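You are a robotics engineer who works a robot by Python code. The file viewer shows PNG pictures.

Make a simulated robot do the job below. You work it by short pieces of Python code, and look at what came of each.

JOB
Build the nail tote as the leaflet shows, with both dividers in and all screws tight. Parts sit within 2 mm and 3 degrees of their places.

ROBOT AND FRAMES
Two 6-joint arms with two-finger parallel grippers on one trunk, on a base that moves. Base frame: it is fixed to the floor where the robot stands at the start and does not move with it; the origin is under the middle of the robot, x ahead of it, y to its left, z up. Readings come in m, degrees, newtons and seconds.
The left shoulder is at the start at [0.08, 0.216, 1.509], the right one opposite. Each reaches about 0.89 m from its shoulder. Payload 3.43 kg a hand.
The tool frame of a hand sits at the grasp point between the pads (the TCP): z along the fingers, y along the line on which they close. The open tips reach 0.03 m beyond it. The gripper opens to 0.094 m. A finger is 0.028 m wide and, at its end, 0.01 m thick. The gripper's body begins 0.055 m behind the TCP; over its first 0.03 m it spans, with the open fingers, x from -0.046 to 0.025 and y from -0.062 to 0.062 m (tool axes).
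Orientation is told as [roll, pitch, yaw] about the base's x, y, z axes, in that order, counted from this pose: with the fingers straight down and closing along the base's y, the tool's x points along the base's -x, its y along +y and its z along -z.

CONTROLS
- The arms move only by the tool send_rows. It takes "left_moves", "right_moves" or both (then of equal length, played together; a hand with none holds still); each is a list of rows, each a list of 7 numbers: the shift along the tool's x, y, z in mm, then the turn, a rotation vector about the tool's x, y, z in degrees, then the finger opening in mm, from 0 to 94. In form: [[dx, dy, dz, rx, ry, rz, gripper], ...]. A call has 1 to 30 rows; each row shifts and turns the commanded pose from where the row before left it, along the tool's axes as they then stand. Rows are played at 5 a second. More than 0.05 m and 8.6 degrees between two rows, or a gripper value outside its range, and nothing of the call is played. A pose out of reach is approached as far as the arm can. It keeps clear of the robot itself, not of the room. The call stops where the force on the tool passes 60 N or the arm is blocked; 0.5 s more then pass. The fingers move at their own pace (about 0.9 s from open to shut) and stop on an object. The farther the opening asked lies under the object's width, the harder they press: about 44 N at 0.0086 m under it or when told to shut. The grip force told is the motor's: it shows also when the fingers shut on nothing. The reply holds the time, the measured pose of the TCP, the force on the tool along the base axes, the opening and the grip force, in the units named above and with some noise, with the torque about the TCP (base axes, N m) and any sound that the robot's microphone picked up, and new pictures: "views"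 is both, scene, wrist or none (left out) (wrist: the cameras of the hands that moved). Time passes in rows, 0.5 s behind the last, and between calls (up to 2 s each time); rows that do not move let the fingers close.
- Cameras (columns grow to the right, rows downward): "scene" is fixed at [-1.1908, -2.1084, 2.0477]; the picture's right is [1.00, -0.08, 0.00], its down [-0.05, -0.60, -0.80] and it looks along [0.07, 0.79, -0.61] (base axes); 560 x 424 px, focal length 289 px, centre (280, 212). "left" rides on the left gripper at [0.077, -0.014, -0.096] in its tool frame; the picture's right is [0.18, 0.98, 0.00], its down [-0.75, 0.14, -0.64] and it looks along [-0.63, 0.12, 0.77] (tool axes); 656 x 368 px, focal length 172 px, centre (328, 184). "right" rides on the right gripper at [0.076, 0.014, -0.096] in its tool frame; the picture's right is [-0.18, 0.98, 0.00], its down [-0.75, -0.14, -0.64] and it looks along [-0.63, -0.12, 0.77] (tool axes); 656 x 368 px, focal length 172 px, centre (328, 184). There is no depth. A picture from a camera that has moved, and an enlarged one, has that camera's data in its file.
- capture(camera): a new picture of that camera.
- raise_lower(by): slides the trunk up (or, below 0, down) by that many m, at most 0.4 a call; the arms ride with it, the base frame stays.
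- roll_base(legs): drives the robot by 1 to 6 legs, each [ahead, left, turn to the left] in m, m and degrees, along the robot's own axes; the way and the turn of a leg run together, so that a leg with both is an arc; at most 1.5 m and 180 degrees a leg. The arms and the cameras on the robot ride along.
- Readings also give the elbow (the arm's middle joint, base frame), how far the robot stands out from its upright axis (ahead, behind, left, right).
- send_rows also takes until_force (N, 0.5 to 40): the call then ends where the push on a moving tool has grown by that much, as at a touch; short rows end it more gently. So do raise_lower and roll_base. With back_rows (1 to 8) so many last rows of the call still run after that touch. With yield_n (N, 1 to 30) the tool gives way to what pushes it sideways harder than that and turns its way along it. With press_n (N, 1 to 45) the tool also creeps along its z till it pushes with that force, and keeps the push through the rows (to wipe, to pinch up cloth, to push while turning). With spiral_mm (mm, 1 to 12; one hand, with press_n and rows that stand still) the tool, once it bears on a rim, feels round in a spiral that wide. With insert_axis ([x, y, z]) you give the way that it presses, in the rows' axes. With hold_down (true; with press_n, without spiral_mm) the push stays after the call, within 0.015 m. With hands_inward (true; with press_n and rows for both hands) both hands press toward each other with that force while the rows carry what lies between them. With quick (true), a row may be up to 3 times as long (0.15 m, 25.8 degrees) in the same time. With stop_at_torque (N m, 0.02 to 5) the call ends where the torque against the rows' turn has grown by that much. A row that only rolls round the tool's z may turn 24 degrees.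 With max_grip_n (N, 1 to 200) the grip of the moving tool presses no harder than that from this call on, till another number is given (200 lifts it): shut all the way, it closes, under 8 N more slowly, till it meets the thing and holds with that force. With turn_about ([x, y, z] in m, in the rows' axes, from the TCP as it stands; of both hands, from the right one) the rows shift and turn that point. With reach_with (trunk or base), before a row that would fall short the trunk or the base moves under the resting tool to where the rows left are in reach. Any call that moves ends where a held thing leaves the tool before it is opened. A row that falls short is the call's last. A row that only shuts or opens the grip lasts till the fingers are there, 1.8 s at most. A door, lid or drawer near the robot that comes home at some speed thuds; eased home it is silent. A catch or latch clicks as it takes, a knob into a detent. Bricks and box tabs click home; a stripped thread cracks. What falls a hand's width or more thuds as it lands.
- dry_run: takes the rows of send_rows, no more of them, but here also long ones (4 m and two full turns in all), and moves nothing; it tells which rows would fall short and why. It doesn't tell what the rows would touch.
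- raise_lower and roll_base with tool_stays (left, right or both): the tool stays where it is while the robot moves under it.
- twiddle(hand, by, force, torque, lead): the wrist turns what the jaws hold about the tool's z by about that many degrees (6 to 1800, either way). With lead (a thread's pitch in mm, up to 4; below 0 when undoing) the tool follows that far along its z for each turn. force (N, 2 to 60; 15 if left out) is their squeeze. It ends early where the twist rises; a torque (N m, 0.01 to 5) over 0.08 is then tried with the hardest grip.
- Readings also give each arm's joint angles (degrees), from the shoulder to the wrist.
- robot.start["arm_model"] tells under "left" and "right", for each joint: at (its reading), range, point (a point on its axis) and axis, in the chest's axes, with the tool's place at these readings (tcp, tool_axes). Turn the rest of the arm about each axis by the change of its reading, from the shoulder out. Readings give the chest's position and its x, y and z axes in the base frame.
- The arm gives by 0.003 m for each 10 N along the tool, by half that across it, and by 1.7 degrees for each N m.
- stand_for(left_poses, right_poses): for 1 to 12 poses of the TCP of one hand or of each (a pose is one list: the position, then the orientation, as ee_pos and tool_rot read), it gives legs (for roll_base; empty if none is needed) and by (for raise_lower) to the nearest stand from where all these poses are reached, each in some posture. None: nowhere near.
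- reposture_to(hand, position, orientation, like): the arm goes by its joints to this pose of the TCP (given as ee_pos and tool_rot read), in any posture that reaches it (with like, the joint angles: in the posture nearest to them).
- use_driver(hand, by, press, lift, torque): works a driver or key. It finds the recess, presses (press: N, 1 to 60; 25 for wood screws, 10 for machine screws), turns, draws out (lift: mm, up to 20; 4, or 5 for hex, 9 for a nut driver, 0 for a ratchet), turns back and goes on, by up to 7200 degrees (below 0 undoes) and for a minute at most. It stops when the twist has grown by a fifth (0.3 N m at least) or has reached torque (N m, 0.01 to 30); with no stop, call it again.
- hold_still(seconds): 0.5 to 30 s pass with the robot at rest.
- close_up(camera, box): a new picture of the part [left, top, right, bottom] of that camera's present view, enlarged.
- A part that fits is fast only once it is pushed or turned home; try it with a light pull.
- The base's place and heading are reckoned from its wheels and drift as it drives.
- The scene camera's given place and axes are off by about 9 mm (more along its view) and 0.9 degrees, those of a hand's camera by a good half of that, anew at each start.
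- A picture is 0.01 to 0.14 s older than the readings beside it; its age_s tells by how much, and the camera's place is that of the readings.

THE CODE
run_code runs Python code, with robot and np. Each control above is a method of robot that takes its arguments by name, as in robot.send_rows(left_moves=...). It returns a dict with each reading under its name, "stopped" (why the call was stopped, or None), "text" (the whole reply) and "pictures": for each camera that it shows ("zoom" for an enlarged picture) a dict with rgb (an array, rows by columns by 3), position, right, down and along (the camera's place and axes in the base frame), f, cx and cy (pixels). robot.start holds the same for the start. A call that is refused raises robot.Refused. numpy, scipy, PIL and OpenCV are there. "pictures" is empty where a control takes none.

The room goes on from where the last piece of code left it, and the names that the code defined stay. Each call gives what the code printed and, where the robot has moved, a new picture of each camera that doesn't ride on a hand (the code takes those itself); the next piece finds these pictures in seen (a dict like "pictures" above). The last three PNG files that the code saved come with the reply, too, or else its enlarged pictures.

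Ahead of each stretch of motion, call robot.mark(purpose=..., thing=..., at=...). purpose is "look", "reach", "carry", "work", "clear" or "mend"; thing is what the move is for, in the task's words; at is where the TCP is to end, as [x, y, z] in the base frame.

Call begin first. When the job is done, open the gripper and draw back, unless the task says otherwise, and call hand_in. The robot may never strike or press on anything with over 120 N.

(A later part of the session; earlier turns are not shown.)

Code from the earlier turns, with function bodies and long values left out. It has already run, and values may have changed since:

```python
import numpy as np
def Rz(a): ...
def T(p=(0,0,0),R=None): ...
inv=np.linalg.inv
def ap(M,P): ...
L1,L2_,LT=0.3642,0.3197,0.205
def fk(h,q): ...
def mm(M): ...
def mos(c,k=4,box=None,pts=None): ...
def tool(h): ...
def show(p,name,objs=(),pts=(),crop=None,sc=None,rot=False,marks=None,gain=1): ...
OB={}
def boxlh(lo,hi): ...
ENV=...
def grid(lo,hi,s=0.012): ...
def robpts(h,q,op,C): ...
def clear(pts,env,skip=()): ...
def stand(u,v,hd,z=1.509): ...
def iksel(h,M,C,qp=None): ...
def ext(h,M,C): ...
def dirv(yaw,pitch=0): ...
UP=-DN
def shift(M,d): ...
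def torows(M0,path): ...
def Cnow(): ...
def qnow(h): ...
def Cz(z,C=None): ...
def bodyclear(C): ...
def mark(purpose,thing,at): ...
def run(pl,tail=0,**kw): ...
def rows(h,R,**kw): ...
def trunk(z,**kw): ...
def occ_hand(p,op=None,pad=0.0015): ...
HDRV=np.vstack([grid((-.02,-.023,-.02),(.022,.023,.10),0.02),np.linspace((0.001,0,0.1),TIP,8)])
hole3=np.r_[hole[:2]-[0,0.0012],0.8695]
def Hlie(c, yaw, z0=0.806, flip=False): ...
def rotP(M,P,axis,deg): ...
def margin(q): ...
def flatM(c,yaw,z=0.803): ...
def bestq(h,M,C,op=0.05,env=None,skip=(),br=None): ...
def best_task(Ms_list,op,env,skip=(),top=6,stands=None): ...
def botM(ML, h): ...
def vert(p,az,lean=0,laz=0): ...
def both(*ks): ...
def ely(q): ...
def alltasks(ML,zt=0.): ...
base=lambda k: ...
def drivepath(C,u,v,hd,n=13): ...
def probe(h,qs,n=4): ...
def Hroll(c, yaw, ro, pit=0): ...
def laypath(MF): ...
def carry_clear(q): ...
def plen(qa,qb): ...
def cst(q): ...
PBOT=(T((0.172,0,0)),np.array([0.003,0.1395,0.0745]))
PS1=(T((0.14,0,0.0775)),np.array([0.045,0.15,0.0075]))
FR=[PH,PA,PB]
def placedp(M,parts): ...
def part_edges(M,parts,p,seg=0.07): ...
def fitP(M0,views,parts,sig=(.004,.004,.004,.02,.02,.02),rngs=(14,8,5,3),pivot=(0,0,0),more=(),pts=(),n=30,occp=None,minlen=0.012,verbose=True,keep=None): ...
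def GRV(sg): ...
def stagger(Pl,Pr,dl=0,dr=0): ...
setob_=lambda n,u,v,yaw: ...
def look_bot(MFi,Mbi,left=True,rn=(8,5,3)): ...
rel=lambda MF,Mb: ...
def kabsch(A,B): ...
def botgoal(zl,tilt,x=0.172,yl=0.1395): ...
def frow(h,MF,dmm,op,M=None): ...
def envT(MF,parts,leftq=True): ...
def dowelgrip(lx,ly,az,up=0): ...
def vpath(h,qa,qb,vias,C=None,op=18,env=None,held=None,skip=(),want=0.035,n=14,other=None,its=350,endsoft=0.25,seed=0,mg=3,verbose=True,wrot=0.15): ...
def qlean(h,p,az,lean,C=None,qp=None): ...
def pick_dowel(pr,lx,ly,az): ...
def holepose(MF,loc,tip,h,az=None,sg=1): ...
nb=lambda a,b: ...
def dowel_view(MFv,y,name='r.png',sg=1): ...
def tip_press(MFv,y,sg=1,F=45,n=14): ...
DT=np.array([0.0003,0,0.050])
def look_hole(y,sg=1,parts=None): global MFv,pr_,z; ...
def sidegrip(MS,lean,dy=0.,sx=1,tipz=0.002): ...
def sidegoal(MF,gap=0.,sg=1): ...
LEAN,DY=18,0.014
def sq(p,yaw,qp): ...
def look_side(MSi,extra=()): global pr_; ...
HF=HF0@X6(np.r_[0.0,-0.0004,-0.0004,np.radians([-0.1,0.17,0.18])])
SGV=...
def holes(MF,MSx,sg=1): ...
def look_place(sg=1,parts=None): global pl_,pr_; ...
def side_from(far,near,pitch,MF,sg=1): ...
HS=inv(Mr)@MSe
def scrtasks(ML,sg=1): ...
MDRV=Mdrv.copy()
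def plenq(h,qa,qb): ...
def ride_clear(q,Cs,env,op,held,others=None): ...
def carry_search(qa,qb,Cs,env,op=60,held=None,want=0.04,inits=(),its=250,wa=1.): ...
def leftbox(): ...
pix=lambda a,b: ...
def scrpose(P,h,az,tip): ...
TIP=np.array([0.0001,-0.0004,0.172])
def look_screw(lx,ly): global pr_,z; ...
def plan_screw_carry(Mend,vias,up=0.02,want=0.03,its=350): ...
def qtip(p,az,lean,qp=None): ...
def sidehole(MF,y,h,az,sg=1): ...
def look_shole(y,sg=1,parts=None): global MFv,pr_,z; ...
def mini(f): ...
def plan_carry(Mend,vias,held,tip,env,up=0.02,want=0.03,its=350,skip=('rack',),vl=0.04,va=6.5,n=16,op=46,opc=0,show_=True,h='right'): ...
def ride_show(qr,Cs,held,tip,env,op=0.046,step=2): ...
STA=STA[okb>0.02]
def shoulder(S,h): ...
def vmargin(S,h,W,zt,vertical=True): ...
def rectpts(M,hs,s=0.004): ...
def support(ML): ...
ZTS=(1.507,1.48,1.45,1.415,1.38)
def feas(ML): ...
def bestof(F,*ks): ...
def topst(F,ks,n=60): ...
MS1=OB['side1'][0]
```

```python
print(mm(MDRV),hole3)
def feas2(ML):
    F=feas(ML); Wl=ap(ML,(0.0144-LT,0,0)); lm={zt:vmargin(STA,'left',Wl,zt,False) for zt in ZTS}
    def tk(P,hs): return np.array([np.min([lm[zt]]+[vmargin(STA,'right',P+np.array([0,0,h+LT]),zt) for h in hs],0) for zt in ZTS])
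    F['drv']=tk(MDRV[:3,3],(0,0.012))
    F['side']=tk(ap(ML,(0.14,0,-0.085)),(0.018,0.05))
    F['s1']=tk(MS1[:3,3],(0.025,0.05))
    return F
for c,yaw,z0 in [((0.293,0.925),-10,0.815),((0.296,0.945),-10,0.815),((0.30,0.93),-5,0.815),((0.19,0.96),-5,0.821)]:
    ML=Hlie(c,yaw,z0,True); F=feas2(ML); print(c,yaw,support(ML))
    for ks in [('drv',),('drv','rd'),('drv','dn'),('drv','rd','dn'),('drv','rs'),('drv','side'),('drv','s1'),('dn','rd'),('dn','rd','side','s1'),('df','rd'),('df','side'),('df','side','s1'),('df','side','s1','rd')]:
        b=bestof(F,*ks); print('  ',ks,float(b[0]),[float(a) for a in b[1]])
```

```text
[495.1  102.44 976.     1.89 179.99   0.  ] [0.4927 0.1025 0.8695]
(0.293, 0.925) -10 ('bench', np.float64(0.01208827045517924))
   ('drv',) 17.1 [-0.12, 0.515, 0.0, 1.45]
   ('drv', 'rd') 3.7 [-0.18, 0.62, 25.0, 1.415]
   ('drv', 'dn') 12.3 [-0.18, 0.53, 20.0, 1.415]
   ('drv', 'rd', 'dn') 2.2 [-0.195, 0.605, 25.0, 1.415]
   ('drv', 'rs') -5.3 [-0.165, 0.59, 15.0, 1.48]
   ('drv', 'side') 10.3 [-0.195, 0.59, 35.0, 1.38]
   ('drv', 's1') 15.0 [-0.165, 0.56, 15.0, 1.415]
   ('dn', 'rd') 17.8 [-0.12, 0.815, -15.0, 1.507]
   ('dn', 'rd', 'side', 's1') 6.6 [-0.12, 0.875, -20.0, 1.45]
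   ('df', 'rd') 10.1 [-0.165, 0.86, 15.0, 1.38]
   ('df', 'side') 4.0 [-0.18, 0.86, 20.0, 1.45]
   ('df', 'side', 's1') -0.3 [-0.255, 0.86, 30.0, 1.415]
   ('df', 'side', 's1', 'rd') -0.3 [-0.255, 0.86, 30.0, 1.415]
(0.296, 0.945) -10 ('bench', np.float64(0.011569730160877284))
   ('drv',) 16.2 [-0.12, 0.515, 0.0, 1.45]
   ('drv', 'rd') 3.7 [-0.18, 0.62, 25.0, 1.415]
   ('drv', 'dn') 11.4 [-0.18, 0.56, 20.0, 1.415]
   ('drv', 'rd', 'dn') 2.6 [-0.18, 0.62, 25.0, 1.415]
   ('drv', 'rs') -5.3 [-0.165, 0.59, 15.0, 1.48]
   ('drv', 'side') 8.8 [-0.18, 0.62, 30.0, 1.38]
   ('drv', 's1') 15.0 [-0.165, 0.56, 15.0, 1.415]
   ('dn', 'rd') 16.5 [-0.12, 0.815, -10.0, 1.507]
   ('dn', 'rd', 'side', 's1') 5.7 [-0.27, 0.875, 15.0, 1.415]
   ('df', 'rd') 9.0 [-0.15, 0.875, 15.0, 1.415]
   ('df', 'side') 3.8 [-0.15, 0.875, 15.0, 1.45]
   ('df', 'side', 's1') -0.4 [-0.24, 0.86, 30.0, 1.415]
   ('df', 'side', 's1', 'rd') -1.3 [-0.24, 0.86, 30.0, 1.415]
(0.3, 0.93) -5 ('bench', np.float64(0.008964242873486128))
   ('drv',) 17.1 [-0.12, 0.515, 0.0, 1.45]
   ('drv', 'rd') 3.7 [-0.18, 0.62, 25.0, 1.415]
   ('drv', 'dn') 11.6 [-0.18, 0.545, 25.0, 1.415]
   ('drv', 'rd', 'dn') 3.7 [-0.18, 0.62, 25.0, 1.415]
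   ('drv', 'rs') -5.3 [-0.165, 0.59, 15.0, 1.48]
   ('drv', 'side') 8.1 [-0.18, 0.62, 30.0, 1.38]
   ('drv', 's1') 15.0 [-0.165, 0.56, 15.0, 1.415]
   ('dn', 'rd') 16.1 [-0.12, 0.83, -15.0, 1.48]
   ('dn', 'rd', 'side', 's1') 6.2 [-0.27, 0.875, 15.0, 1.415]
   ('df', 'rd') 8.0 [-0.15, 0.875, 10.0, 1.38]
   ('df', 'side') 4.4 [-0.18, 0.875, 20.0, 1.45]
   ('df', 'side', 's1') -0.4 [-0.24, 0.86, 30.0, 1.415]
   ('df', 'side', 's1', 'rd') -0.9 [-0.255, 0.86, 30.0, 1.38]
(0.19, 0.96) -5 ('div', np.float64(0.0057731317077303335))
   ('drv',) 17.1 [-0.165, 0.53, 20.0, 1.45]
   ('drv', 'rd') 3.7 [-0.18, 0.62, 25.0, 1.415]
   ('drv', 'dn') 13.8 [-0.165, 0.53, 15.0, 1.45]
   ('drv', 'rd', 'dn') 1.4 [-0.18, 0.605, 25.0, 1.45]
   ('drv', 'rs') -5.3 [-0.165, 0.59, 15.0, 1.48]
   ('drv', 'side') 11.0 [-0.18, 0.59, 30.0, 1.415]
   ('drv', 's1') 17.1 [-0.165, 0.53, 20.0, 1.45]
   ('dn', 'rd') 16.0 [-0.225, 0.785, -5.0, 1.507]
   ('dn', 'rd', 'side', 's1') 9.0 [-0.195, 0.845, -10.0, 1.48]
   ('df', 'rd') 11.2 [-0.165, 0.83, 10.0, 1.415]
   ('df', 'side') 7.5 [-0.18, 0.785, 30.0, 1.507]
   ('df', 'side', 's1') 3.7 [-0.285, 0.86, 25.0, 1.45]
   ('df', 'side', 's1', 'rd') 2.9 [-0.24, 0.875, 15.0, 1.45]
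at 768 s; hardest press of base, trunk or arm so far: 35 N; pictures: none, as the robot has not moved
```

```python
C=Cnow(); MF=tool('left')@HF
envD={**envT(MF,FR+[PBOT,PS1]),**leftbox()}
S2=(-0.165,0.595,16)
qpark=qtip((0.19,0.37,1.04),180,32); print(np.round(qpark),margin(qpark))
qpark[5]=-30
Mpark=C@fk('right',qpark)[3]
vias=[qtip((0.25,0.95,1.03),180,30),qtip((0.19,0.62,1.04),180,38)]
print(np.round(vias))
plA=plan_carry(Mpark,vias,HDRV,TIP,envD,up=0.02,want=0.045,skip=(),vl=0.045,va=7)
C4b=Cz(1.415,C)
ride_show(qpark,[Cz(z_,C) for z_ in (1.507,1.46,1.415)]+drivepath(C4b,*S2),HDRV,TIP,envD)
```

```text
[  60.  -22.  164.   -0. -110.  -49.] -19.636844969115273
[[ -33.    0.  144.    0. -114.   53.]
 [  12.  -70.  169.   -1.  -61.    5.]]
[ -33.   54.   49.    0. -103.   47.] [  60.  -22.  164.   -0. -110.  -30.]
vpath cost 3.339 ends 0.018 0.123
right 27 rows; margin -20.8 (24, array([  44.,  -26.,  159.,   -4., -106.,  -20.])) max step 17 ext 0.652 clear (0.0053, ('held', 't4'), 0) end q [  60.  -22.  164.   -0. -110.  -30.]
[0.366 1.085 0.966] lean 0 14.2 (0.0053, ('held', 't4'))
[0.366 1.085 0.979] lean 0 12.2 (0.0183, ('held', 't4'))
[0.376 1.087 0.982] lean 4 12.1 (0.0216, ('held', 't4'))
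[0.393 1.087 0.993] lean 10 12.0 (0.0326, ('held', 't4'))
[0.405 1.081 1.009] lean 17 11.8 (0.0484, ('held', 't4'))
[0.409 1.068 1.028] lean 24 11.9 (0.0679, ('held', 't4'))
[0.4  1.05 1.05] lean 30 12.1 (0.0891, ('held', 't4'))
[0.38  1.03  1.066] lean 35 12.6 (0.1057, ('held', 't4'))
[0.35  1.01  1.074] lean 39 13.6 (0.1137, ('held', 't4'))
[0.315 0.993 1.072] lean 40 12.0 (0.1122, ('held', 't4'))
[0.277 0.976 1.056] lean 40 6.9 (0.1087, ('held', 't4'))
[0.239 0.957 1.03 ] lean 37 4.1 (0.0914, ('held', 'lh'))
[0.205 0.934 0.998] lean 34 3.0 (0.0594, ('held', 'lh'))
[0.175 0.904 0.964] lean 30 3.0 (0.0288, ('held', 'lh'))
[0.15  0.867 0.93 ] lean 25 3.8 (0.0515, ('held', 't1'))
[0.131 0.824 0.899] lean 21 5.0 (0.0544, ('held', 't1'))
[0.118 0.775 0.872] lean 18 6.6 (0.074, ('held', 'b1'))
[0.113 0.719 0.852] lean 17 8.2 (0.0519, ('held', 'b1'))
[0.119 0.659 0.848] lean 17 8.3 (0.048, ('held', 'b1'))
[0.142 0.622 0.872] lean 18 4.8 (0.0549, ('held', 'leaf'))
[0.166 0.595 0.9  ] lean 18 1.1 (0.0485, ('held', 'leaf'))
[0.187 0.564 0.929] lean 20 -2.5 (0.0456, ('held', 'leaf'))
[0.202 0.528 0.959] lean 22 -10.1 (0.0487, ('held', 'leaf'))
[0.208 0.487 0.989] lean 24 -17.4 (0.0594, ('held', 'leaf'))
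[0.205 0.444 1.019] lean 27 -20.8 (0.0783, ('held', 'leaf'))
[0.192 0.401 1.05 ] lean 30 -20.8 (0.1059, ('held', 'leaf'))
[0.181 0.38  1.065] lean 32 -19.6 (0.1228, ('held', 'leaf'))
27 right hand would fall short: row 22, 23, 24, 25, 26, 27 (row 22: joint 3 at its end (1 is at the shoulder); short by 0.036 m and 4.0 degrees; no clear posture reaches the last pose from here; it does with the base 0.0 m ahead and 0.2 to the left; with reach_with the robot looks for a place from which the rows are in reach)
[0.1812 0.3804 1.0645] (0.1228, ('held', 'leaf')) (0.2234, ('upper', 'upper'))
[0.1812 0.3804 0.9725] (0.0768, ('held', 'leaf')) (0.2501, ('upper', 'upper'))
[0.1832 0.3639 0.9727] (0.0756, ('held', 'leaf')) (0.2478, ('upper', 'upper'))
[0.1866 0.3308 0.9727] (0.0735, ('held', 'leaf')) (0.2403, ('upper', 'upper'))
[0.1901 0.2977 0.9727] (0.073, ('held', 'leaf')) (0.231, ('upper', 'upper'))
[0.1935 0.2646 0.9727] (0.0847, ('held', 'leaf')) (0.2227, ('upper', 'upper'))
[0.197  0.2316 0.9727] (0.1059, ('held', 'leaf')) (0.2186, ('upper', 'upper'))
[0.2005 0.1985 0.9727] (0.1204, ('held', 'leaf')) (0.2204, ('upper', 'upper'))
at 768 s; hardest press of base, trunk or arm so far: 35 N; pictures: scene
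```

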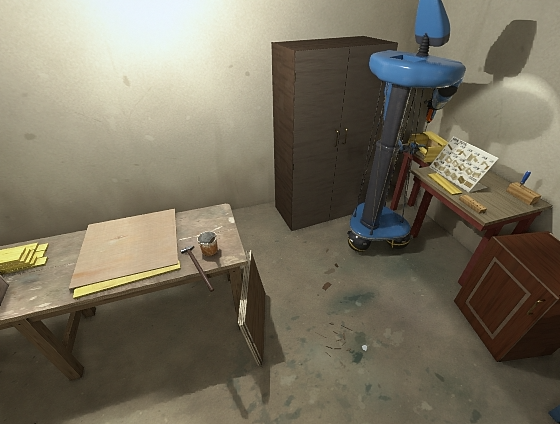

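```python
C2=stand(*S2,1.415); Cs_=C
C=C2; qpark=qtip((0.46,0.10,1.035),180,32,qp=np.array([46,30,90,0,-100,-20])); C=Cs_
print(np.round(qpark),margin(qpark))
ride_show(qpark,[Cz(z_,C) for z_ in (1.507,1.48,1.46,1.44,1.415,1.415)]+drivepath(C4b,*S2),HDRV,TIP,envD)
Mpark=C@fk('right',qpark)[3]
vias=[qtip((0.43,0.92,1.08),180,30),qtip((0.47,0.60,1.13),180,36)]
print(np.round(vias))
plA=plan_carry(Mpark,vias,HDRV,TIP,envD,up=0.02,want=0.05,skip=(),vl=0.045,va=7)
```

```text
[  48.   27.  128.   -0. -123.  -37.] -7.651356244949454
[0.4278 0.3053 1.1514] (0.1228, ('held', 'leaf')) (0.315, ('upper', 'upper'))
[0.4278 0.3053 1.1044] (0.089, ('held', 'leaf')) (0.3152, ('upper', 'upper'))
[0.4278 0.3053 1.0594] (0.0538, ('held', 'leaf')) (0.3152, ('upper', 'upper'))
[0.4281 0.3054 1.0597] (0.0541, ('held', 'leaf')) (0.3152, ('upper', 'upper'))
[0.4315 0.2724 1.0597] (0.0566, ('held', 'leaf')) (0.3152, ('upper', 'upper'))
[0.435  0.2395 1.0597] (0.071, ('held', 'leaf')) (0.3152, ('upper', 'upper'))
[0.4385 0.2065 1.0597] (0.07, ('held', 'blue')) (0.3152, ('upper', 'upper'))
[0.442  0.1736 1.0597] (0.0681, ('held', 'blue')) (0.3152, ('upper', 'upper'))
[0.4456 0.1407 1.0597] (0.072, ('held', 'blue')) (0.3152, ('upper', 'upper'))
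[0.4492 0.1077 1.0597] (0.0889, ('held', 'blue')) (0.3152, ('upper', 'upper'))
[[ -17.   22.  126.    0. -117.   37.]
 [  17.   17.  143.    0. -125.   -1.]]
[ -33.   54.   49.    0. -103.   47.] [  48.   27.  128.   -0. -123.  -37.]
vpath cost 0.990 ends 0.018 0.123
right 22 rows; margin -7.7 (21, array([  48.,   27.,  128.,   -0., -123.,  -37.])) max step 14 ext 0.652 clear (0.0053, ('held', 't4'), 0) end q [  48.   27.  128.   -0. -123.  -37.]
[0.366 1.085 0.966] lean 0 14.2 (0.0053, ('held', 't4'))
[0.366 1.085 0.979] lean 0 12.2 (0.0183, ('held', 't4'))
[0.378 1.075 0.98 ] lean 3 11.0 (0.0199, ('held', 't4'))
[0.398 1.049 0.989] lean 10 8.6 (0.0281, ('held', 't4'))
[0.411 1.013 1.003] lean 16 6.3 (0.0421, ('held', 't4'))
[0.418 0.972 1.019] lean 22 4.7 (0.0582, ('held', 't4'))
[0.421 0.931 1.034] lean 27 3.8 (0.0732, ('held', 't4'))
[0.421 0.889 1.047] lean 30 3.8 (0.0871, ('held', 't4'))
[0.422 0.846 1.058] lean 34 4.7 (0.0993, ('held', 't4'))
[0.424 0.802 1.066] lean 37 6.9 (0.0716, ('held', 'leaf'))
[0.429 0.757 1.071] lean 39 10.2 (0.0579, ('held', 'leaf'))
[0.436 0.714 1.07 ] lean 42 7.1 (0.0591, ('held', 'leaf'))
[0.446 0.67  1.065] lean 43 6.1 (0.0598, ('held', 'leaf'))
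[0.456 0.626 1.059] lean 44 6.8 (0.0602, ('held', 'leaf'))
[0.466 0.58  1.055] lean 44 8.4 (0.0639, ('held', 'leaf'))
[0.473 0.532 1.057] lean 43 10.2 (0.0721, ('held', 'leaf'))
[0.477 0.485 1.064] lean 42 11.9 (0.0835, ('held', 'leaf'))
[0.476 0.439 1.077] lean 40 13.6 (0.095, ('held', 'leaf'))
[0.469 0.396 1.094] lean 38 9.6 (0.1033, ('held', 'leaf'))
[0.456 0.356 1.115] lean 36 2.8 (0.1105, ('held', 'leaf'))
[0.438 0.321 1.139] lean 33 -4.2 (0.123, ('held', 'leaf'))
[0.428 0.305 1.151] lean 32 -7.7 (0.1228, ('held', 'leaf'))
22 right hand would fall short: row 21, 22 (row 21: joint 5 at its end (1 is at the shoulder); short by 0.024 m and 3.0 degrees; no clear posture reaches the last pose from here; it does with the base 0.0 m ahead and 0.1 to the left; it does with the tool turned by [-13.0, -5.0, -6.0] degrees about the base axes; with reach_with the robot looks for a place from which the rows are in reach)
at 768 s; hardest press of base, trunk or arm so far: 35 N; pictures: scene
```

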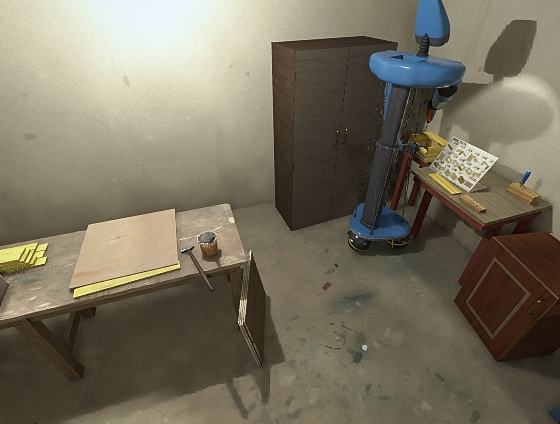

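```python
ML2=Hlie((0.293,0.93),-11.5,0.815,True); print(support(ML2))
Wl=ap(ML2,(0.0144-LT,0,0))
for zt in (1.48,1.465,1.45):
    m=np.min([vmargin(STA,'left',Wl,zt,False),vmargin(STA,'left',Wl,zt-0.075,False),vmargin(STA,'right',MDRV[:3,3]+[0,0,LT+0.075],zt),vmargin(STA,'right',MDRV[:3,3]+[-0.075,0,LT+0.018],zt-0.075)],0)
    o=np.argsort(-(np.minimum(m,9)+STA[:,1]*10))[:5]
    print(zt,[(round(m[i],1),STA[i,:3].round(3).tolist(),round(bodyclear(stand(*STA[i]))[0],3)) for i in o])
```

```text
('bench', np.float64(0.014116437386363173))
1.48 [(np.float64(6.5), [-0.15, 0.62, 10.0], 0.028), (np.float64(5.9), [-0.165, 0.605, 15.0], 0.033), (np.float64(5.8), [-0.15, 0.605, 5.0], 0.039), (np.float64(5.9), [-0.165, 0.59, 10.0], 0.043), (np.float64(5.5), [-0.165, 0.62, 15.0], 0.033)]
1.465 [(np.float64(5.4), [-0.165, 0.635, 20.0], 0.024), (np.float64(5.4), [-0.15, 0.635, 10.0], 0.028), (np.float64(5.3), [-0.18, 0.62, 20.0], 0.039), (np.float64(5.4), [-0.18, 0.605, 15.0], 0.048), (np.float64(5.1), [-0.15, 0.62, 5.0], 0.039)]
1.45 [(np.float64(4.6), [-0.165, 0.65, 20.0], 0.024), (np.float64(4.5), [-0.15, 0.65, 10.0], 0.028), (np.float64(4.5), [-0.18, 0.635, 25.0], 0.031), (np.float64(4.5), [-0.18, 0.635, 30.0], 0.025), (np.float64(4.4), [-0.18, 0.62, 15.0], 0.048)]
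at 768 s; hardest press of base, trunk or arm so far: 35 N; pictures: none, as the robot has not moved
```

```python
S2=(-0.168,0.60,16); ZF=1.46
C=Cnow(); C4b=Cz(ZF,C); MF=tool('left')@HF; HFi=inv(HF)
def flip_up(MF,ths):
    yaw=np.degrees(np.arctan2(MF[1,0],MF[0,0])); yax=dirv(yaw+90); piv=ap(MF,(0.185,0,-0.07)); out=[]
    for th in ths:
        M=rotP(MF,piv,yax,th)
        low=min(ap(M,(0.185,0,-0.07))[2],ap(M,(0.175,0,-0.0745))[2],ap(M,(0.125,0,-0.07))[2]-0.006)
        M=shift(M,[0,0,0.8005-low])
        if th>72:
            s=(th-72)/18; M=shift(M,-dirv(yaw)*0.085*s**1.3+np.array([0,0,0.03*np.sin(s*np.pi/2)]))
        out.append(M)
    return out
ths=[2,6,11,16,22,28,35,42,49,56,63,69,75,81,86,90]
FU=flip_up(MF,ths)
qp=iksel('left',tool('left'),C4b,qnow('left')); print(np.round(qp,1))
e={k:v for k,v in ENV.items()}; e['div1']=OB['div1']; e['div2']=OB['div2']
TP_=np.vstack([ap(a,grid(-h,h,0.02)) for a,h in FR+[PS1]])
for th,M in zip(ths,FU):
    q=iksel('left',M@HFi,C4b,qp); qp=q.copy(); qp[3]=0; qp[5]=-90
    print(th,np.round((M@HFi)[:3,3],4),np.round(q),round(margin(q),1),round(ext('left',M@HFi,C4b),3),clear({'f':(ap(M,TP_),0)},e),clear(robpts('left',q,0.022,C4b),e))
```

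```text
[-25.1  -9.1  62.4   0.9  36.6 -90.7]
2 [0.2472 0.9577 0.8812] [-25. -10.  66.   1.  32. -91.] 19.9 0.61 (0.0008, ('f', 'div1')) (0.0513, ('body', 'b2'))
6 [0.2529 0.9568 0.892 ] [-25. -12.  74.   1.  22. -91.] 21.9 0.589 (0.0037, ('f', 'b2')) (0.0577, ('body', 'b2'))
11 [0.2611 0.9555 0.9049] [-25. -13.  81.   2.  11. -92.] 23.2 0.565 (0.0027, ('f', 'b2')) (0.0685, ('body', 'b2'))
16 [0.2704 0.9541 0.917 ] [ -25.  -14.   87.   66.    0. -156.] 16.0 0.544 (0.0018, ('f', 'b2')) (0.0811, ('body', 'b2'))
22 [0.2831 0.9522 0.9303] [-25. -12.  93.  -2. -12. -88.] 22.0 0.524 (0.0007, ('f', 'b2')) (0.0935, ('fing', 'div2'))
28 [0.2972 0.95   0.9429] [-25. -10.  96.  -1. -25. -89.] 19.4 0.51 (0.0003, ('f', 'b2')) (0.1043, ('fing', 'div2'))
35 [0.3152 0.9473 0.9561] [-25.  -6.  98.  -0. -38. -89.] 14.8 0.501 (0.0003, ('f', 'b2')) (0.1157, ('fing', 'div2'))
42 [0.3347 0.9443 0.967 ] [-25.  -0.  98.  -0. -50. -90.] 11.3 0.503 (0.0003, ('f', 'b2')) (0.1253, ('fing', 'div2'))
49 [0.3553 0.9411 0.9754] [-25.   6.  95.  -0. -61. -90.] 15.6 0.514 (0.0004, ('f', 'b2')) (0.1337, ('fing', 'div2'))
56 [0.3768 0.9379 0.9812] [-25.  13.  90.  -0. -69. -90.] 27.0 0.534 (0.0004, ('f', 'b2')) (0.1419, ('fing', 'div2'))
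63 [0.3989 0.9345 0.9844] [-25.  21.  82.  -0. -76. -90.] 29.2 0.562 (0.0004, ('f', 'b2')) (0.1481, ('fing', 'b2'))
69 [0.4179 0.9316 0.9849] [-25.  27.  73.   0. -80. -90.] 29.2 0.591 (0.0004, ('f', 'b2')) (0.1493, ('fing', 'b2'))
75 [0.4288 0.9299 0.9911] [-25.  33.  65.   0. -84. -90.] 29.3 0.613 (0.0082, ('f', 'b2')) (0.1511, ('upper', 'ward'))
81 [0.4216 0.931  1.001 ] [-25.  36.  63.   0. -90. -90.] 24.7 0.619 (0.0217, ('f', 'b2')) (0.1511, ('upper', 'ward'))
86 [0.4104 0.9327 1.0035] [-25.  38.  61.   0. -95. -90.] 20.0 0.623 (0.0227, ('f', 'div1')) (0.1511, ('upper', 'ward'))
90 [0.3989 0.9345 1.0008] [-25.  38.  60.   0. -98. -90.] 16.8 0.627 (0.0244, ('f', 'div1')) (0.1511, ('upper', 'ward'))
at 768 s; hardest press of base, trunk or arm so far: 35 N; pictures: none, as the robot has not moved
```

```python
ths=[2,6.5,12.5,19.5,26,33,40,47,54,61,68,74,80,86,90]
def flip_rest(MU,ML2):
    yaw2=np.degrees(np.arctan2(ML2[1,0],ML2[0,0])); yax=dirv(yaw2+90); piv=ap(ML2,(0.185,0,0.085))
    R90=rotP(ML2,piv,yax,90)[:3,:3]; p0=ap(MU,(0.0144,0,0))
    a0=np.degrees(np.arctan2(MU[1,2],MU[0,2])); a1=np.degrees(np.arctan2(R90[1,2],R90[0,2])); da=SGN*((SGN*(a1-a0))%360)
    w=np.array([0.3,0.65]+[1]*10+[0.65,0.3]); s=np.cumsum(w)/w.sum()
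    Y=[rotP(MU,p0,UP,da*x) for x in s]
    Dn=[]; p40=ap(rotP(ML2,piv,yax,40),(0.0144,0,0))
    for th in THD:
        M=rotP(ML2,piv,yax,th)
        if th>40:
            x=(th-40)/50; p=p40+(p0-p40)*np.array([x,x,np.sin(min(1,x*1.8)*np.pi/2)])+np.array([0,0,0.004*np.sin(np.pi*x)])
            M=shift(M,p-ap(M,(0.0144,0,0)))
        Dn.append(M)
    return Y,Dn,da
THD=[87,81,74,67,60,53,46,40,33,26,19.5,12.5,7,3,0]
e['easel']=boxlh((0.25,0.33,0.8),(0.372,0.734,0.95))
FU=flip_up(MF,ths)
for SGN in (-1,):
    Y,Dn,da=flip_rest(FU[-1],ML2); print(da)
    qp=np.array([-25,38,60,0,-98,-90.])
    for M in Y+Dn:
        q=iksel('left',M@HFi,C4b,qp); qp=q.copy(); qp[3]=0
        if abs(q[4])<3: qp[5]=90
        print(np.round((M@HFi)[:3,3],4),np.round(q),round(margin(q),1),round(ext('left',M@HFi,C4b),3),clear({'f':(ap(M,TP_),0)},e),clear(robpts('left',q,0.022,C4b),e))
C2=stand(*S2,ZF); Cs_=C
C=C2; qpark=qtip((0.50,0.085,1.01),180,42,qp=np.array([46,30,90,0,-100,-20])); C=Cs_
print(np.round(qpark),margin(qpark))
ride_show(qpark,[Cz(z_,C) for z_ in (1.507,1.48,ZF,ZF)]+drivepath(C4b,*S2),HDRV,TIP,envD)
```

```text
-182.90185085616548
[0.3988 0.9345 1.0008] [-25.  38.  60.   0. -98. -94.] 16.8 0.627 (0.0244, ('f', 'div2')) (0.1511, ('upper', 'ward'))
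[0.3987 0.9345 1.0008] [ -25.   38.   60.    0.  -98. -104.] 16.8 0.627 (0.0243, ('f', 'div2')) (0.1511, ('upper', 'ward'))
[0.3984 0.9346 1.0008] [ -25.   38.   60.    0.  -98. -120.] 16.7 0.626 (0.0241, ('f', 'div2')) (0.1511, ('upper', 'ward'))
[0.3982 0.9348 1.0008] [ -25.   38.   60.   -0.  -98. -135.] 16.7 0.626 (0.024, ('f', 'div2')) (0.1418, ('body', 'leaf'))
[0.3981 0.935  1.0008] [ -25.   38.   60.   -0.  -98. -150.] 16.7 0.626 (0.0239, ('f', 'div2')) (0.1348, ('body', 'leaf'))
[0.398  0.9353 1.0008] [ -25.   38.   60.   -0.  -98. -166.] 6.2 0.626 (0.0239, ('f', 'div2')) (0.1275, ('cam', 'wall'))
[0.398  0.9355 1.0008] [ -25.   38.   60.   -0.  -98. -181.] -9.2 0.626 (0.0239, ('f', 'div2')) (0.1244, ('cam', 'wall'))
[0.3981 0.9358 1.0008] [ -25.   38.   60.   -0.  -98. -197.] -24.6 0.625 (0.0239, ('f', 'div2')) (0.1274, ('cam', 'wall'))
[0.3982 0.936  1.0008] [ -25.   38.   60.   -0.  -98. -212.] -40.0 0.625 (0.0239, ('f', 'div2')) (0.1366, ('cam', 'wall'))
[0.3984 0.9362 1.0008] [ -25.   38.   60.   -0.  -98. -227.] -55.4 0.625 (0.0239, ('f', 'div2')) (0.1482, ('body', 'leaf'))
[0.3986 0.9363 1.0008] [ -25.   38.   60.   -0.  -98. -243.] -70.7 0.625 (0.0239, ('f', 'div2')) (0.1511, ('upper', 'ward'))
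[0.3988 0.9364 1.0008] [ -25.   38.   60.   -0.  -98. -258.] -86.1 0.625 (0.0239, ('f', 'div1')) (0.1318, ('cam', 'leaf'))
[0.399  0.9364 1.0008] [ -25.   38.   60.   -0.  -98. -268.] -96.1 0.625 (0.0239, ('f', 'div1')) (0.121, ('cam', 'leaf'))
[0.3991 0.9364 1.0008] [ -25.   38.   60.   -0.  -98. -273.] -100.7 0.625 (0.0239, ('f', 'div1')) (0.1169, ('cam', 'leaf'))
[0.3991 0.9348 1.0016] [ -25.   36.   64.   -0.  -97. -273.] -100.6 0.616 (0.0208, ('f', 'div2')) (0.1142, ('cam', 'leaf'))
[0.3992 0.9315 1.003 ] [ -25.   32.   71.    0.  -94. -272.] -100.3 0.598 (0.0152, ('f', 'div2')) (0.1086, ('cam', 'leaf'))
[0.3993 0.9277 1.0042] [ -25.   28.   77.    0.  -89. -272.] -100.0 0.579 (0.0108, ('f', 'div2')) (0.1024, ('cam', 'leaf'))
[0.3995 0.9239 1.0047] [ -26.   24.   82.    1.  -83. -272.] -99.7 0.562 (0.0145, ('f', 'b2')) (0.0965, ('cam', 'leaf'))
[0.3996 0.9201 1.0021] [ -26.   20.   86.    1.  -75. -271.] -99.3 0.55 (0.0119, ('f', 'b2')) (0.0903, ('cam', 'leaf'))
[0.3997 0.9163 0.9951] [ -26.   16.   87.    0.  -66. -271.] -99.0 0.544 (0.0078, ('f', 'b2')) (0.0843, ('cam', 'leaf'))
[0.3998 0.9125 0.9849] [ -27.   13.   87.    0.  -56. -271.] -98.5 0.544 (0.0032, ('f', 'b2')) (0.0804, ('cam', 'leaf'))
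[0.3999 0.9092 0.9747] [ -27.   10.   86.   -0.  -46. -270.] -98.0 0.549 (0.0, ('f', 'b1')) (0.0791, ('cam', 'leaf'))
[0.3796 0.9134 0.9641] [ -27.    5.   87.   -0.  -35. -270.] -97.9 0.544 (0.0, ('f', 'b1')) (0.0863, ('cam', 'leaf'))
[0.3607 0.9172 0.9511] [ -27.    0.   86.   -0.  -22. -270.] -97.8 0.548 (0.0, ('f', 'b1')) (0.0941, ('cam', 'leaf'))
[0.3447 0.9205 0.937 ] [ -27.   -2.   83.   -1.  -10. -269.] -97.5 0.56 (0.0, ('f', 'b1')) (0.0912, ('body', 'div2'))
[0.3293 0.9236 0.9198] [ -27.   -4.   76.    1.    5. -271.] -99.2 0.582 (0.0, ('f', 'b1')) (0.0673, ('body', 'div2'))
[0.3187 0.9257 0.9051] [ -27.   -3.   68.    0.   18. -270.] -98.4 0.605 (0.0, ('f', 'b1')) (0.0495, ('body', 'div2'))
[0.3119 0.9271 0.8937] [ -27.   -1.   61.    0.   27. -270.] -98.3 0.623 (0.0, ('f', 'b1')) (0.0347, ('body', 'b2'))
[0.3073 0.9281 0.8849] [ -27.    0.   55.    0.   35. -270.] -98.2 0.639 (0.0, ('f', 'b1')) (0.0229, ('body', 'b2'))
[ 48.  11. 124.  -0. -93. -40.] 21.58228188313649
[0.4672 0.2873 1.0787] (0.0837, ('held', 'leaf')) (0.315, ('upper', 'upper'))
[0.4672 0.2873 1.0317] (0.0557, ('held', 'leaf')) (0.3152, ('upper', 'upper'))
[0.4675 0.2874 1.032 ] (0.056, ('held', 'leaf')) (0.3152, ('upper', 'upper'))
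[0.4704 0.2553 1.032 ] (0.0575, ('held', 'leaf')) (0.3152, ('upper', 'upper'))
[0.4734 0.2232 1.032 ] (0.0373, ('held', 'blue')) (0.3152, ('upper', 'upper'))
[0.4765 0.1911 1.032 ] (0.0311, ('held', 'blue')) (0.3152, ('upper', 'upper'))
[0.4795 0.159  1.032 ] (0.0325, ('held', 'blue')) (0.3152, ('upper', 'upper'))
[0.4826 0.127  1.032 ] (0.052, ('held', 'blue')) (0.3152, ('upper', 'upper'))
[0.4856 0.0949 1.032 ] (0.0801, ('held', 'blue')) (0.3152, ('upper', 'upper'))
at 768 s; hardest press of base, trunk or arm so far: 35 N; pictures: none, as the robot has not moved
```

```python
SGN=1
C=C2; qpark=qtip((0.495,0.088,1.025),180,38,qp=np.array([46,30,90,0,-100,-20])); C=Cnow()
print(np.round(qpark),margin(qpark))
ride_show(qpark,[Cz(z_,C) for z_ in (1.507,1.48,ZF,ZF)]+drivepath(C4b,*S2),HDRV,TIP,envD)
Mpark=C@fk('right',qpark)[3]
vias=[qtip((0.43,0.92,1.03),180,28),qtip((0.48,0.60,1.07),180,42)]
plA=plan_carry(Mpark,vias,HDRV,TIP,envD,up=0.02,want=0.05,skip=(),vl=0.045,va=7)
```

```text
[  48.   17.  123.   -0. -102.  -38.] 12.635013783174259
[0.4635 0.2894 1.0949] (0.0955, ('held', 'leaf')) (0.315, ('upper', 'upper'))
[0.4635 0.2894 1.0479] (0.0697, ('held', 'leaf')) (0.3152, ('upper', 'upper'))
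[0.4638 0.2895 1.0482] (0.07, ('held', 'leaf')) (0.3152, ('upper', 'upper'))
[0.4668 0.2574 1.0482] (0.0724, ('held', 'leaf')) (0.3152, ('upper', 'upper'))
[0.4698 0.2253 1.0482] (0.0529, ('held', 'blue')) (0.3152, ('upper', 'upper'))
[0.4728 0.1933 1.0482] (0.0474, ('held', 'blue')) (0.3152, ('upper', 'upper'))
[0.4758 0.1612 1.0482] (0.0479, ('held', 'blue')) (0.3152, ('upper', 'upper'))
[0.4789 0.1291 1.0482] (0.0617, ('held', 'blue')) (0.3152, ('upper', 'upper'))
[0.482  0.097  1.0482] (0.0858, ('held', 'blue')) (0.3152, ('upper', 'upper'))
[ -33.   54.   49.    0. -103.   47.] [  48.   17.  123.   -0. -102.  -38.]
vpath cost 0.895 ends 0.018 0.096
right 21 rows; margin 2.1 (7, array([ -21.,   21.,  115.,  -14., -113.,   24.])) max step 16 ext 0.652 clear (0.0053, ('held', 't4'), 0) end q [  48.   17.  123.   -0. -102.  -38.]
[0.366 1.085 0.966] lean 0 14.2 (0.0053, ('held', 't4'))
[0.366 1.085 0.979] lean 0 12.2 (0.0183, ('held', 't4'))
[0.381 1.073 0.982] lean 3 10.8 (0.0217, ('held', 't4'))
[0.407 1.04  0.994] lean 9 7.8 (0.0332, ('held', 't4'))
[0.422 1.001 1.007] lean 15 5.5 (0.0469, ('held', 't4'))
[0.43 0.96 1.02] lean 19 3.8 (0.0604, ('held', 't4'))
[0.435 0.918 1.031] lean 22 2.7 (0.0735, ('held', 't4'))
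[0.438 0.875 1.039] lean 25 2.1 (0.0845, ('held', 't4'))
[0.441 0.83  1.044] lean 27 2.2 (0.0927, ('held', 't4'))
[0.443 0.784 1.046] lean 29 3.0 (0.0771, ('held', 'leaf'))
[0.445 0.738 1.045] lean 30 4.2 (0.0721, ('held', 'leaf'))
[0.447 0.691 1.041] lean 31 5.9 (0.0679, ('held', 'leaf'))
[0.449 0.645 1.036] lean 31 7.9 (0.0649, ('held', 'leaf'))
[0.45  0.598 1.032] lean 32 9.9 (0.0626, ('held', 'leaf'))
[0.453 0.55  1.029] lean 32 11.7 (0.0614, ('held', 'leaf'))
[0.456 0.502 1.032] lean 33 12.9 (0.0636, ('held', 'leaf'))
[0.461 0.454 1.04 ] lean 34 13.5 (0.0697, ('held', 'leaf'))
[0.465 0.406 1.052] lean 35 13.5 (0.0769, ('held', 'leaf'))
[0.467 0.359 1.068] lean 36 13.3 (0.0854, ('held', 'leaf'))
[0.466 0.312 1.085] lean 37 12.9 (0.0922, ('held', 'leaf'))
[0.464 0.289 1.095] lean 38 12.6 (0.0955, ('held', 'leaf'))
21 every row is in reach
at 768 s; hardest press of base, trunk or arm so far: 35 N; pictures: scene
```

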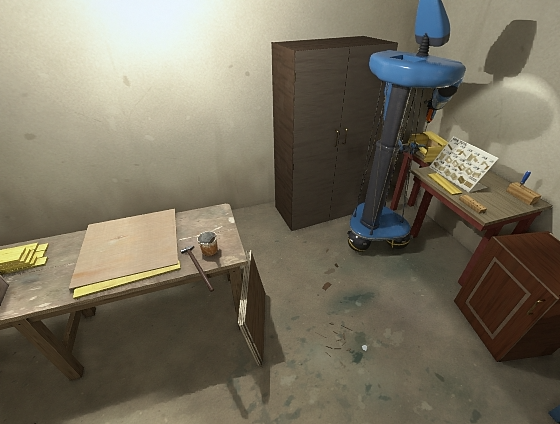

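```python
mark('carry','driver toward its holder',MDRV[:3,3])
r=run(plA); assert not r['stopped']
r=trunk(ZF,tool_stays='left'); print(r['stopped'])
MF=tool('left')@HF; print(mm(MF))
pl_=mos('left',4); pl_['occ']=occ_hand(pl_)
show(pl_,'l.png',objs=placedp(MF,FR+[PS1,PBOT]))
```

```text
t 773.1 stopped: None | chest z 1.507
   right tcp [ 374.7  345.9 1229.8] F [ 0.2 -0.6 -3.5] Tq [ 0.01  0.05 -0.03] w 46.1 g 43.5 q [  48.   17.  123.   -0. -102.  -38.]
t 775.2 stopped: None | chest z 1.4912
   left tcp [244.9 958.9 878.3] F [-0.4 -0.4 -6.3] Tq [0.07 0.33 0.03] w 22.0 g 43.9 q [-25.  -4.  51.   2.  43. -91.]
   right tcp [ 373.5  345.8 1217.7] F [-0.  -0.6 -2.9] Tq [ 0.02  0.12 -0.05] w 46.1 g 43.5 q [  48.   17.  123.   -0. -103.  -38.]
   > right hand out of reach, approached as far as the arm can: row 1
None
[230.77 961.97 878.42  -0.09   0.69  -8.42]
at 775 s; hardest press of base, trunk or arm so far: 35 N; pictures: scene, l.png
```

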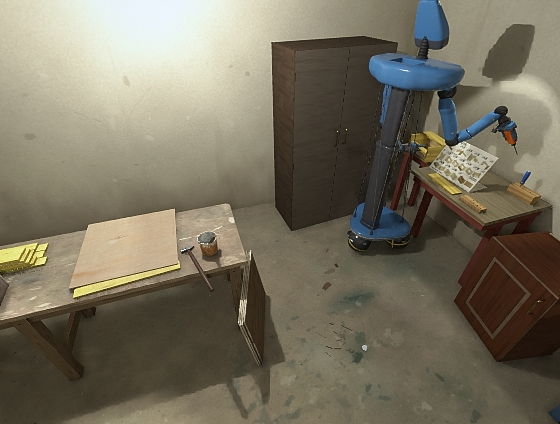

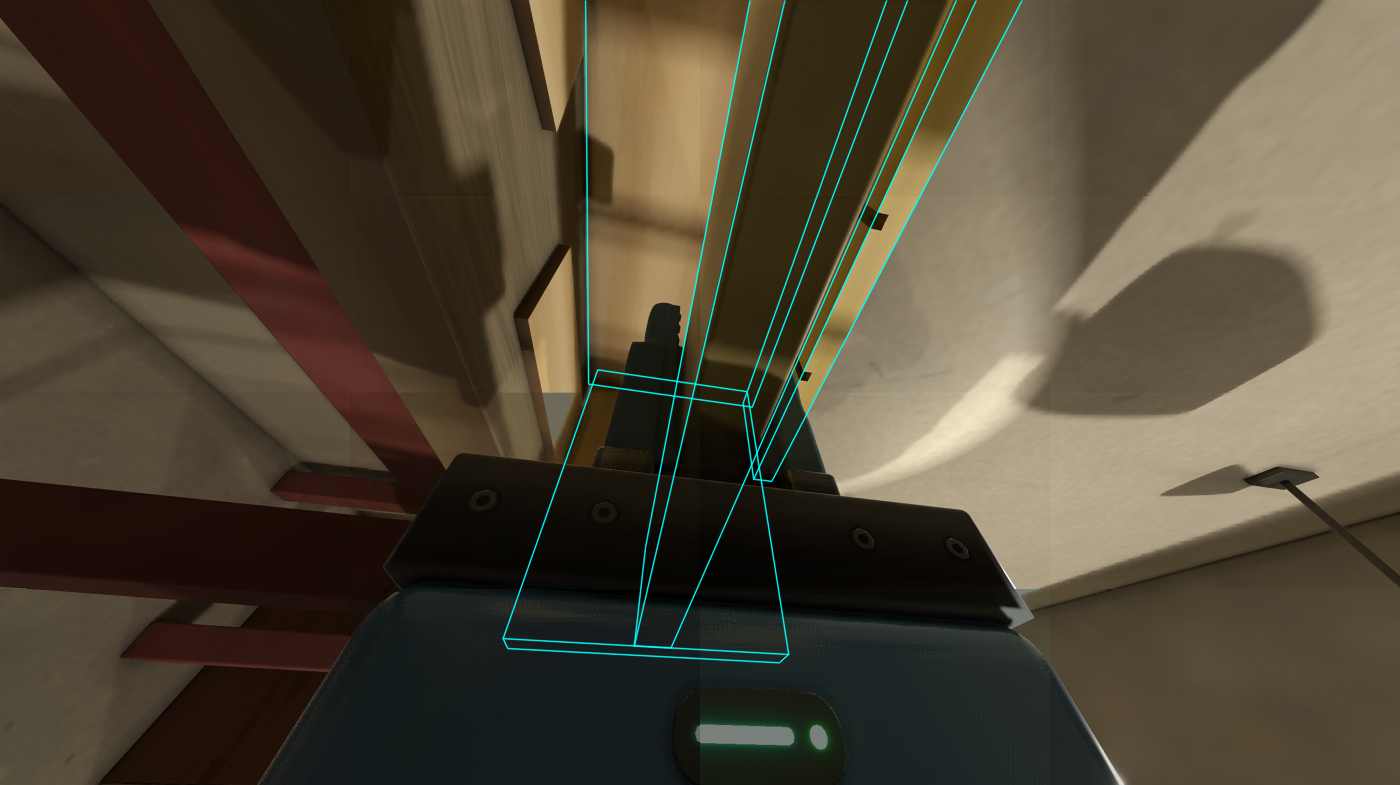

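```python
print(r['text'])
```

```text
t: 775.2
left_ee_pos: [0.3479, 0.2194, 0.8773]
left_tool_rot: [89.4, -0.1, -86.0]
left_force: [-0.3, -0.5, -6.3]
left_wrist_torque: [0.0, 0.34, 0.03]
left_grip_width: 0.022
left_grip_force: 43.9
left_joint angles: [-25.4, -4.3, 0.0, 50.6, 1.5, 43.2, -91.0]
left_elbow: [-0.0602, 0.193, 1.1282]
right_ee_pos: [0.6063, -0.3504, 1.2156]
right_tool_rot: [-25.8, -28.7, 25.6]
right_force: [0.1, -0.6, -2.9]
right_wrist_torque: [-0.01, 0.12, -0.05]
right_grip_width: 0.0461
right_grip_force: 43.5
right_joint angles: [47.5, 17.4, 0.0, 123.2, -0.3, -102.7, -38.2]
right_elbow: [0.2684, -0.2327, 1.155]
right hand out of reach, approached as far as the arm can: row 1
trunk travel left (down, up): [-0.822, 0.018]
robot x, y, heading: [-0.0426, -0.0335, 28.3]
stands out: [0.493, 0.399, 0.351, 0.629]
chest position: [-0.0373, -0.0339, 1.4912]
chest axes: [[0.8795, 0.4759, -0.0009], [-0.4759, 0.8795, 0.0004], [0.001, 0.0001, 1.0]]
hardest press of base, trunk or arm so far: 35 N
stops so far: 1
at 775 s; hardest press of base, trunk or arm so far: 35 N; pictures: none, as the robot has not moved
```

```python
C=Cnow(); MF=tool('left')@HF
def qtrace(Ms,qp,C,pr=True):
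    qp=np.array(qp,float); out=[]
    for M in Ms:
        q=iksel('left',M@HFi,C,qp); out.append(q)
        if abs(q[4])>4: qp=q.copy(); qp[5]+=qp[3]; qp[3]=0
        if pr: print(np.round((M@HFi)[:3,3],4),np.round(q),round(margin(q),1),round(ext('left',M@HFi,C),3),clear({'f':(ap(M,TP_),0)},e))
    return out
ths=[2,7,14,22.5,29,36,43,50,57,63,69,75,81,86,90]
FU=flip_up(MF,ths); qs=qtrace(FU,qnow('left'),C)
THD=[87,81,74,67,60,53,46,40,33,26,19.5,12,7,3,0]
Y,Dn,da=flip_rest(FU[-1],ML2); print(da); qs=qtrace(Y,qs[-1],C,False); qs=qtrace(Dn,qs[-1],C)
```

```text
[0.2475 0.9585 0.8825] [-25.  -6.  56.   1.  38. -91.] 15.3 0.637 (0.0011, ('f', 'div1'))
[0.2548 0.9574 0.8959] [-25.  -9.  66.   2.  26. -91.] 18.7 0.61 (0.0033, ('f', 'b2'))
[0.2671 0.9556 0.9133] [-25. -11.  77.   4.   9. -94.] 20.7 0.579 (0.002, ('f', 'b2'))
[0.285  0.953  0.9323] [-25. -10.  86.  -4.  -9. -86.] 19.9 0.549 (0.0004, ('f', 'b2'))
[0.3005 0.9507 0.9459] [-25.  -8.  90.  -1. -22. -89.] 17.5 0.533 (0.0002, ('f', 'b2'))
[0.3189 0.948  0.9586] [-25.  -4.  93.  -1. -35. -89.] 13.3 0.525 (0.0002, ('f', 'b2'))
[0.3386 0.945  0.969 ] [-25.   1.  92.  -0. -47. -89.] 11.6 0.526 (0.0002, ('f', 'b2'))
[0.3595 0.942  0.9769] [-25.   7.  89.  -0. -57. -89.] 17.3 0.537 (0.0003, ('f', 'b2'))
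[0.3812 0.9387 0.9821] [-25.  14.  84.  -0. -65. -90.] 29.3 0.557 (0.0003, ('f', 'b2'))
[0.4001 0.9359 0.9845] [-25.  21.  76.  -0. -71. -90.] 29.4 0.581 (0.0003, ('f', 'b2'))
[0.4192 0.9331 0.9848] [-25.  28.  67.  -0. -74. -90.] 29.4 0.609 (0.0004, ('f', 'b2'))
[0.4301 0.9315 0.9909] [-25.  34.  58.   0. -78. -90.] 29.4 0.63 (0.0082, ('f', 'b2'))
[0.4228 0.9326 1.0006] [-25.  37.  56.   0. -85. -90.] 29.5 0.636 (0.0217, ('f', 'b2'))
[0.4116 0.9342 1.003 ] [-25.  38.  54.   0. -89. -90.] 25.8 0.639 (0.0227, ('f', 'div1'))
[0.4    0.936  1.0002] [-25.  39.  52.   0. -92. -90.] 22.8 0.643 (0.0243, ('f', 'div2'))
176.7789146018568
[0.4002 0.9361 1.001 ] [-25.  36.  58.   0. -91.  87.] 24.0 0.631 (0.0202, ('f', 'div2'))
[0.4002 0.9327 1.0024] [-25.  32.  65.   0. -88.  87.] 27.0 0.613 (0.0146, ('f', 'div1'))
[0.4001 0.9287 1.0036] [-25.  27.  72.   0. -83.  88.] 28.9 0.594 (0.0102, ('f', 'div1'))
[0.4001 0.9247 1.0042] [-25.  23.  77.   1. -77.  88.] 28.5 0.578 (0.0139, ('f', 'b2'))
[0.4    0.9207 1.0016] [-26.  19.  81.   1. -70.  89.] 28.1 0.567 (0.0114, ('f', 'b2'))
[0.4    0.9167 0.9947] [-26.  16.  82.   1. -61.  89.] 27.7 0.562 (0.0074, ('f', 'b2'))
[0.3999 0.9127 0.9847] [-27.  13.  82.   0. -50.  89.] 25.2 0.564 (0.003, ('f', 'b2'))
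[0.3999 0.9092 0.9747] [-27.  11.  80.  -0. -40.  90.] 21.4 0.57 (0.0, ('f', 'b1'))
[0.3796 0.9134 0.9641] [-27.   5.  81.  -0. -29.  90.] 13.7 0.567 (0.0, ('f', 'b1'))
[0.3607 0.9172 0.9511] [-27.   2.  79.  -0. -17.  90.] 10.9 0.573 (0.0, ('f', 'b1'))
[0.3447 0.9205 0.937 ] [-27.  -1.  75.  -1.  -4.  91.] 10.8 0.586 (0.0, ('f', 'b1'))
[0.3283 0.9238 0.9185] [-27.  -1.  66.   0.  13.  90.] 10.9 0.611 (0.0, ('f', 'b1'))
[0.3187 0.9257 0.9051] [-27.   1.  57.   0.  25.  90.] 10.7 0.632 (0.0, ('f', 'b1'))
[0.3119 0.9271 0.8937] [-27.   3.  48.   0.  36.  90.] 11.9 0.652 (0.0, ('f', 'b1'))
[0.3073 0.9281 0.8849] [-27.   7.  38.   0.  45.  90.] 15.6 0.667 (0.0, ('f', 'b1'))
at 775 s; hardest press of base, trunk or arm so far: 35 N; pictures: none, as the robot has not moved
```

```python
P=[(M@HFi,0) for M in FU]; pl=({'left':tool('left')},{'left':P})
print(robot.dry_run(left_moves=torows(tool('left'),P))['text'])
mark('carry','frame: turn it over for the back side',(ML2@HFi)[:3,3])
r=run(pl,tail=1); print(r['text'][-300:])
MF=tool('left')@HF; print(mm(inv(FU[-1])@MF))
pl_=mos('left',4); pl_['occ']=occ_hand(pl_)
show(pl_,'l.png',objs=placedp(MF,FR+[PS1,PBOT]))
```

```text
every row is in reach
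t 779.3 stopped: None | chest z 1.491
   left tcp [400.7 935.3 997.8] F [ -0.1  -0.5 -10.5] Tq [-0.02  0.11 -0.01] w 22.0 g 44.2 q [-25.  39.  52.   0. -92. -89.]
up): [-0.822, 0.018]
robot x, y, heading: [-0.0426, -0.0335, 28.3]
stands out: [0.658, 0.399, 0.351, 0.63]
chest position: [-0.0356, -0.0337, 1.491]
chest axes: [[0.8794, 0.476, -0.002], [-0.476, 0.8794, 0.0007], [0.0021, 0.0004, 1.0]]
hardest press of base, trunk or arm so far: 35 N
stops so far: 1
[ 2.47 -0.55  0.75 -0.21  0.05 -0.05]
at 779 s; hardest press of base, trunk or arm so far: 35 N; pictures: scene, l.png
```

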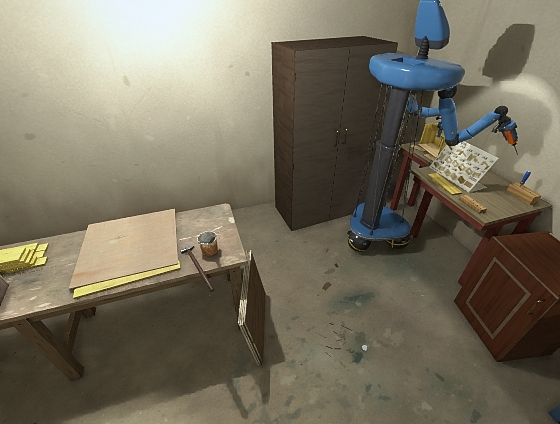

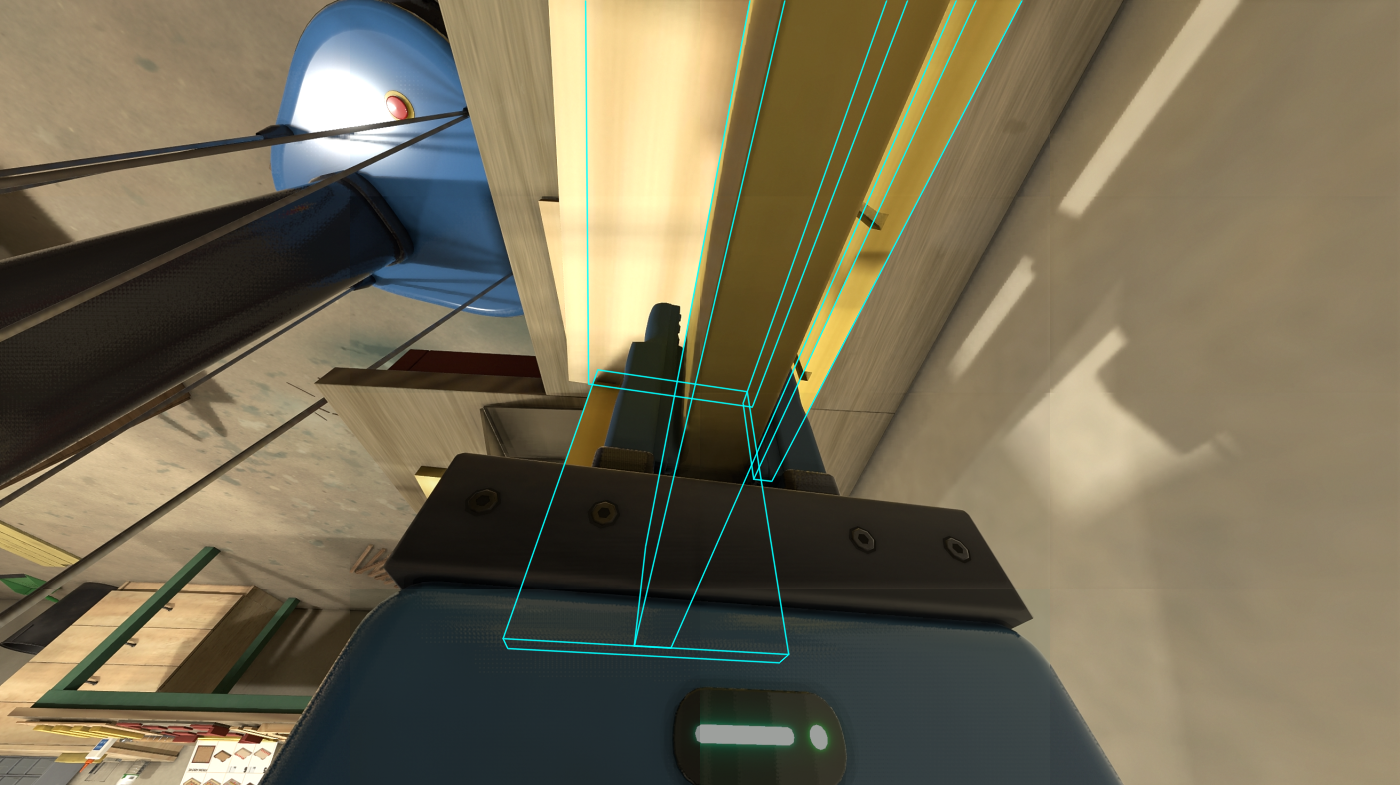

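```python
C=Cnow(); Ml=tool('left'); MF=Ml@HF
THD=[87,81,74,67,60,53,46,40,33,27,21.5,13.5,7.5,3,0]
Y,Dn,da=flip_rest(MF,ML2); print(da)
Dn=[shift(M,[0,0,-0.003*np.clip((46-th)/40,0,1)]) for M,th in zip(Dn,THD)]
w=np.array([0.3,0.65]+[1]*10+[0.65,0.3]); R1=[[0,0,0,0,0,-da*x/w.sum(),0] for x in w]
Mmid=Ml@T(R=Rz(-da))
R2=torows(Mmid,[(M@HFi,0) for M in Dn]); print(np.round(R2,1)[[0,1,10,11,-1]])
qs=qtrace([Mmid@HF]+Dn,[-25,39,52,0,-92,88],C,False); print([round(q[4]) for q in qs],[round(q[3]) for q in qs])
d=robot.dry_run(left_moves=[list(map(float,x)) for x in R1+R2]); print(d['text'])
assert 'every row' in d['text']
r=rows('left',R1+R2+[[0,0,0,0,0,0,0]]); print(r['text'][-200:])
MF=tool('left')@HF; print(mm(inv(ML2)@MF),mm(MF))
pl_=mos('left',4); pl_['occ']=occ_hand(pl_)
show(pl_,'l.png',objs=placedp(MF,FR+[PS1,PBOT])+[OB['div1'],OB['div2']])
```

```text
176.569611223729
[[-0.2 -0.  -0.7  3.6 -0.3  0.   0. ]
 [ 3.3 -0.6 -1.4  6.  -0.  -0.   0. ]
 [ 0.  17.1 -7.2  5.5 -0.  -0.   0. ]
 [ 0.  25.1 -9.9  8.  -0.  -0.   0. ]
 [ 0.   9.  -4.2  3.  -0.  -0.   0. ]]
[-92, -91, -88, -83, -77, -70, -61, -50, -40, -29, -18, -7, 10, 24, 36, 46] [0, 0, 0, 0, 1, 1, 0, 0, 0, 0, 0, -1, 0, 0, 0, 0]
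every row is in reach
t 785.8 stopped: None | chest z 1.4914
   left tcp [305.  928.2 884.3] F [-0.5 -0.6 -3.4] Tq [ 0.05 -0.04  0.11] w 22.0 g 43.5 q [-27.   7.  38.  -0.  45.  90.]
 0.629]
chest position: [-0.0387, -0.0338, 1.4914]
chest axes: [[0.8794, 0.476, -0.0008], [-0.476, 0.8794, 0.0005], [0.0009, 0.0, 1.0]]
hardest press of base, trunk or arm so far: 35 N
stops so far: 1
[-2.26  0.27  0.58  0.1  -0.01  0.3 ] [ 290.73  930.19  884.42 -178.94   18.5     0.  ]
at 786 s; hardest press of base, trunk or arm so far: 35 N; pictures: scene, l.png
```

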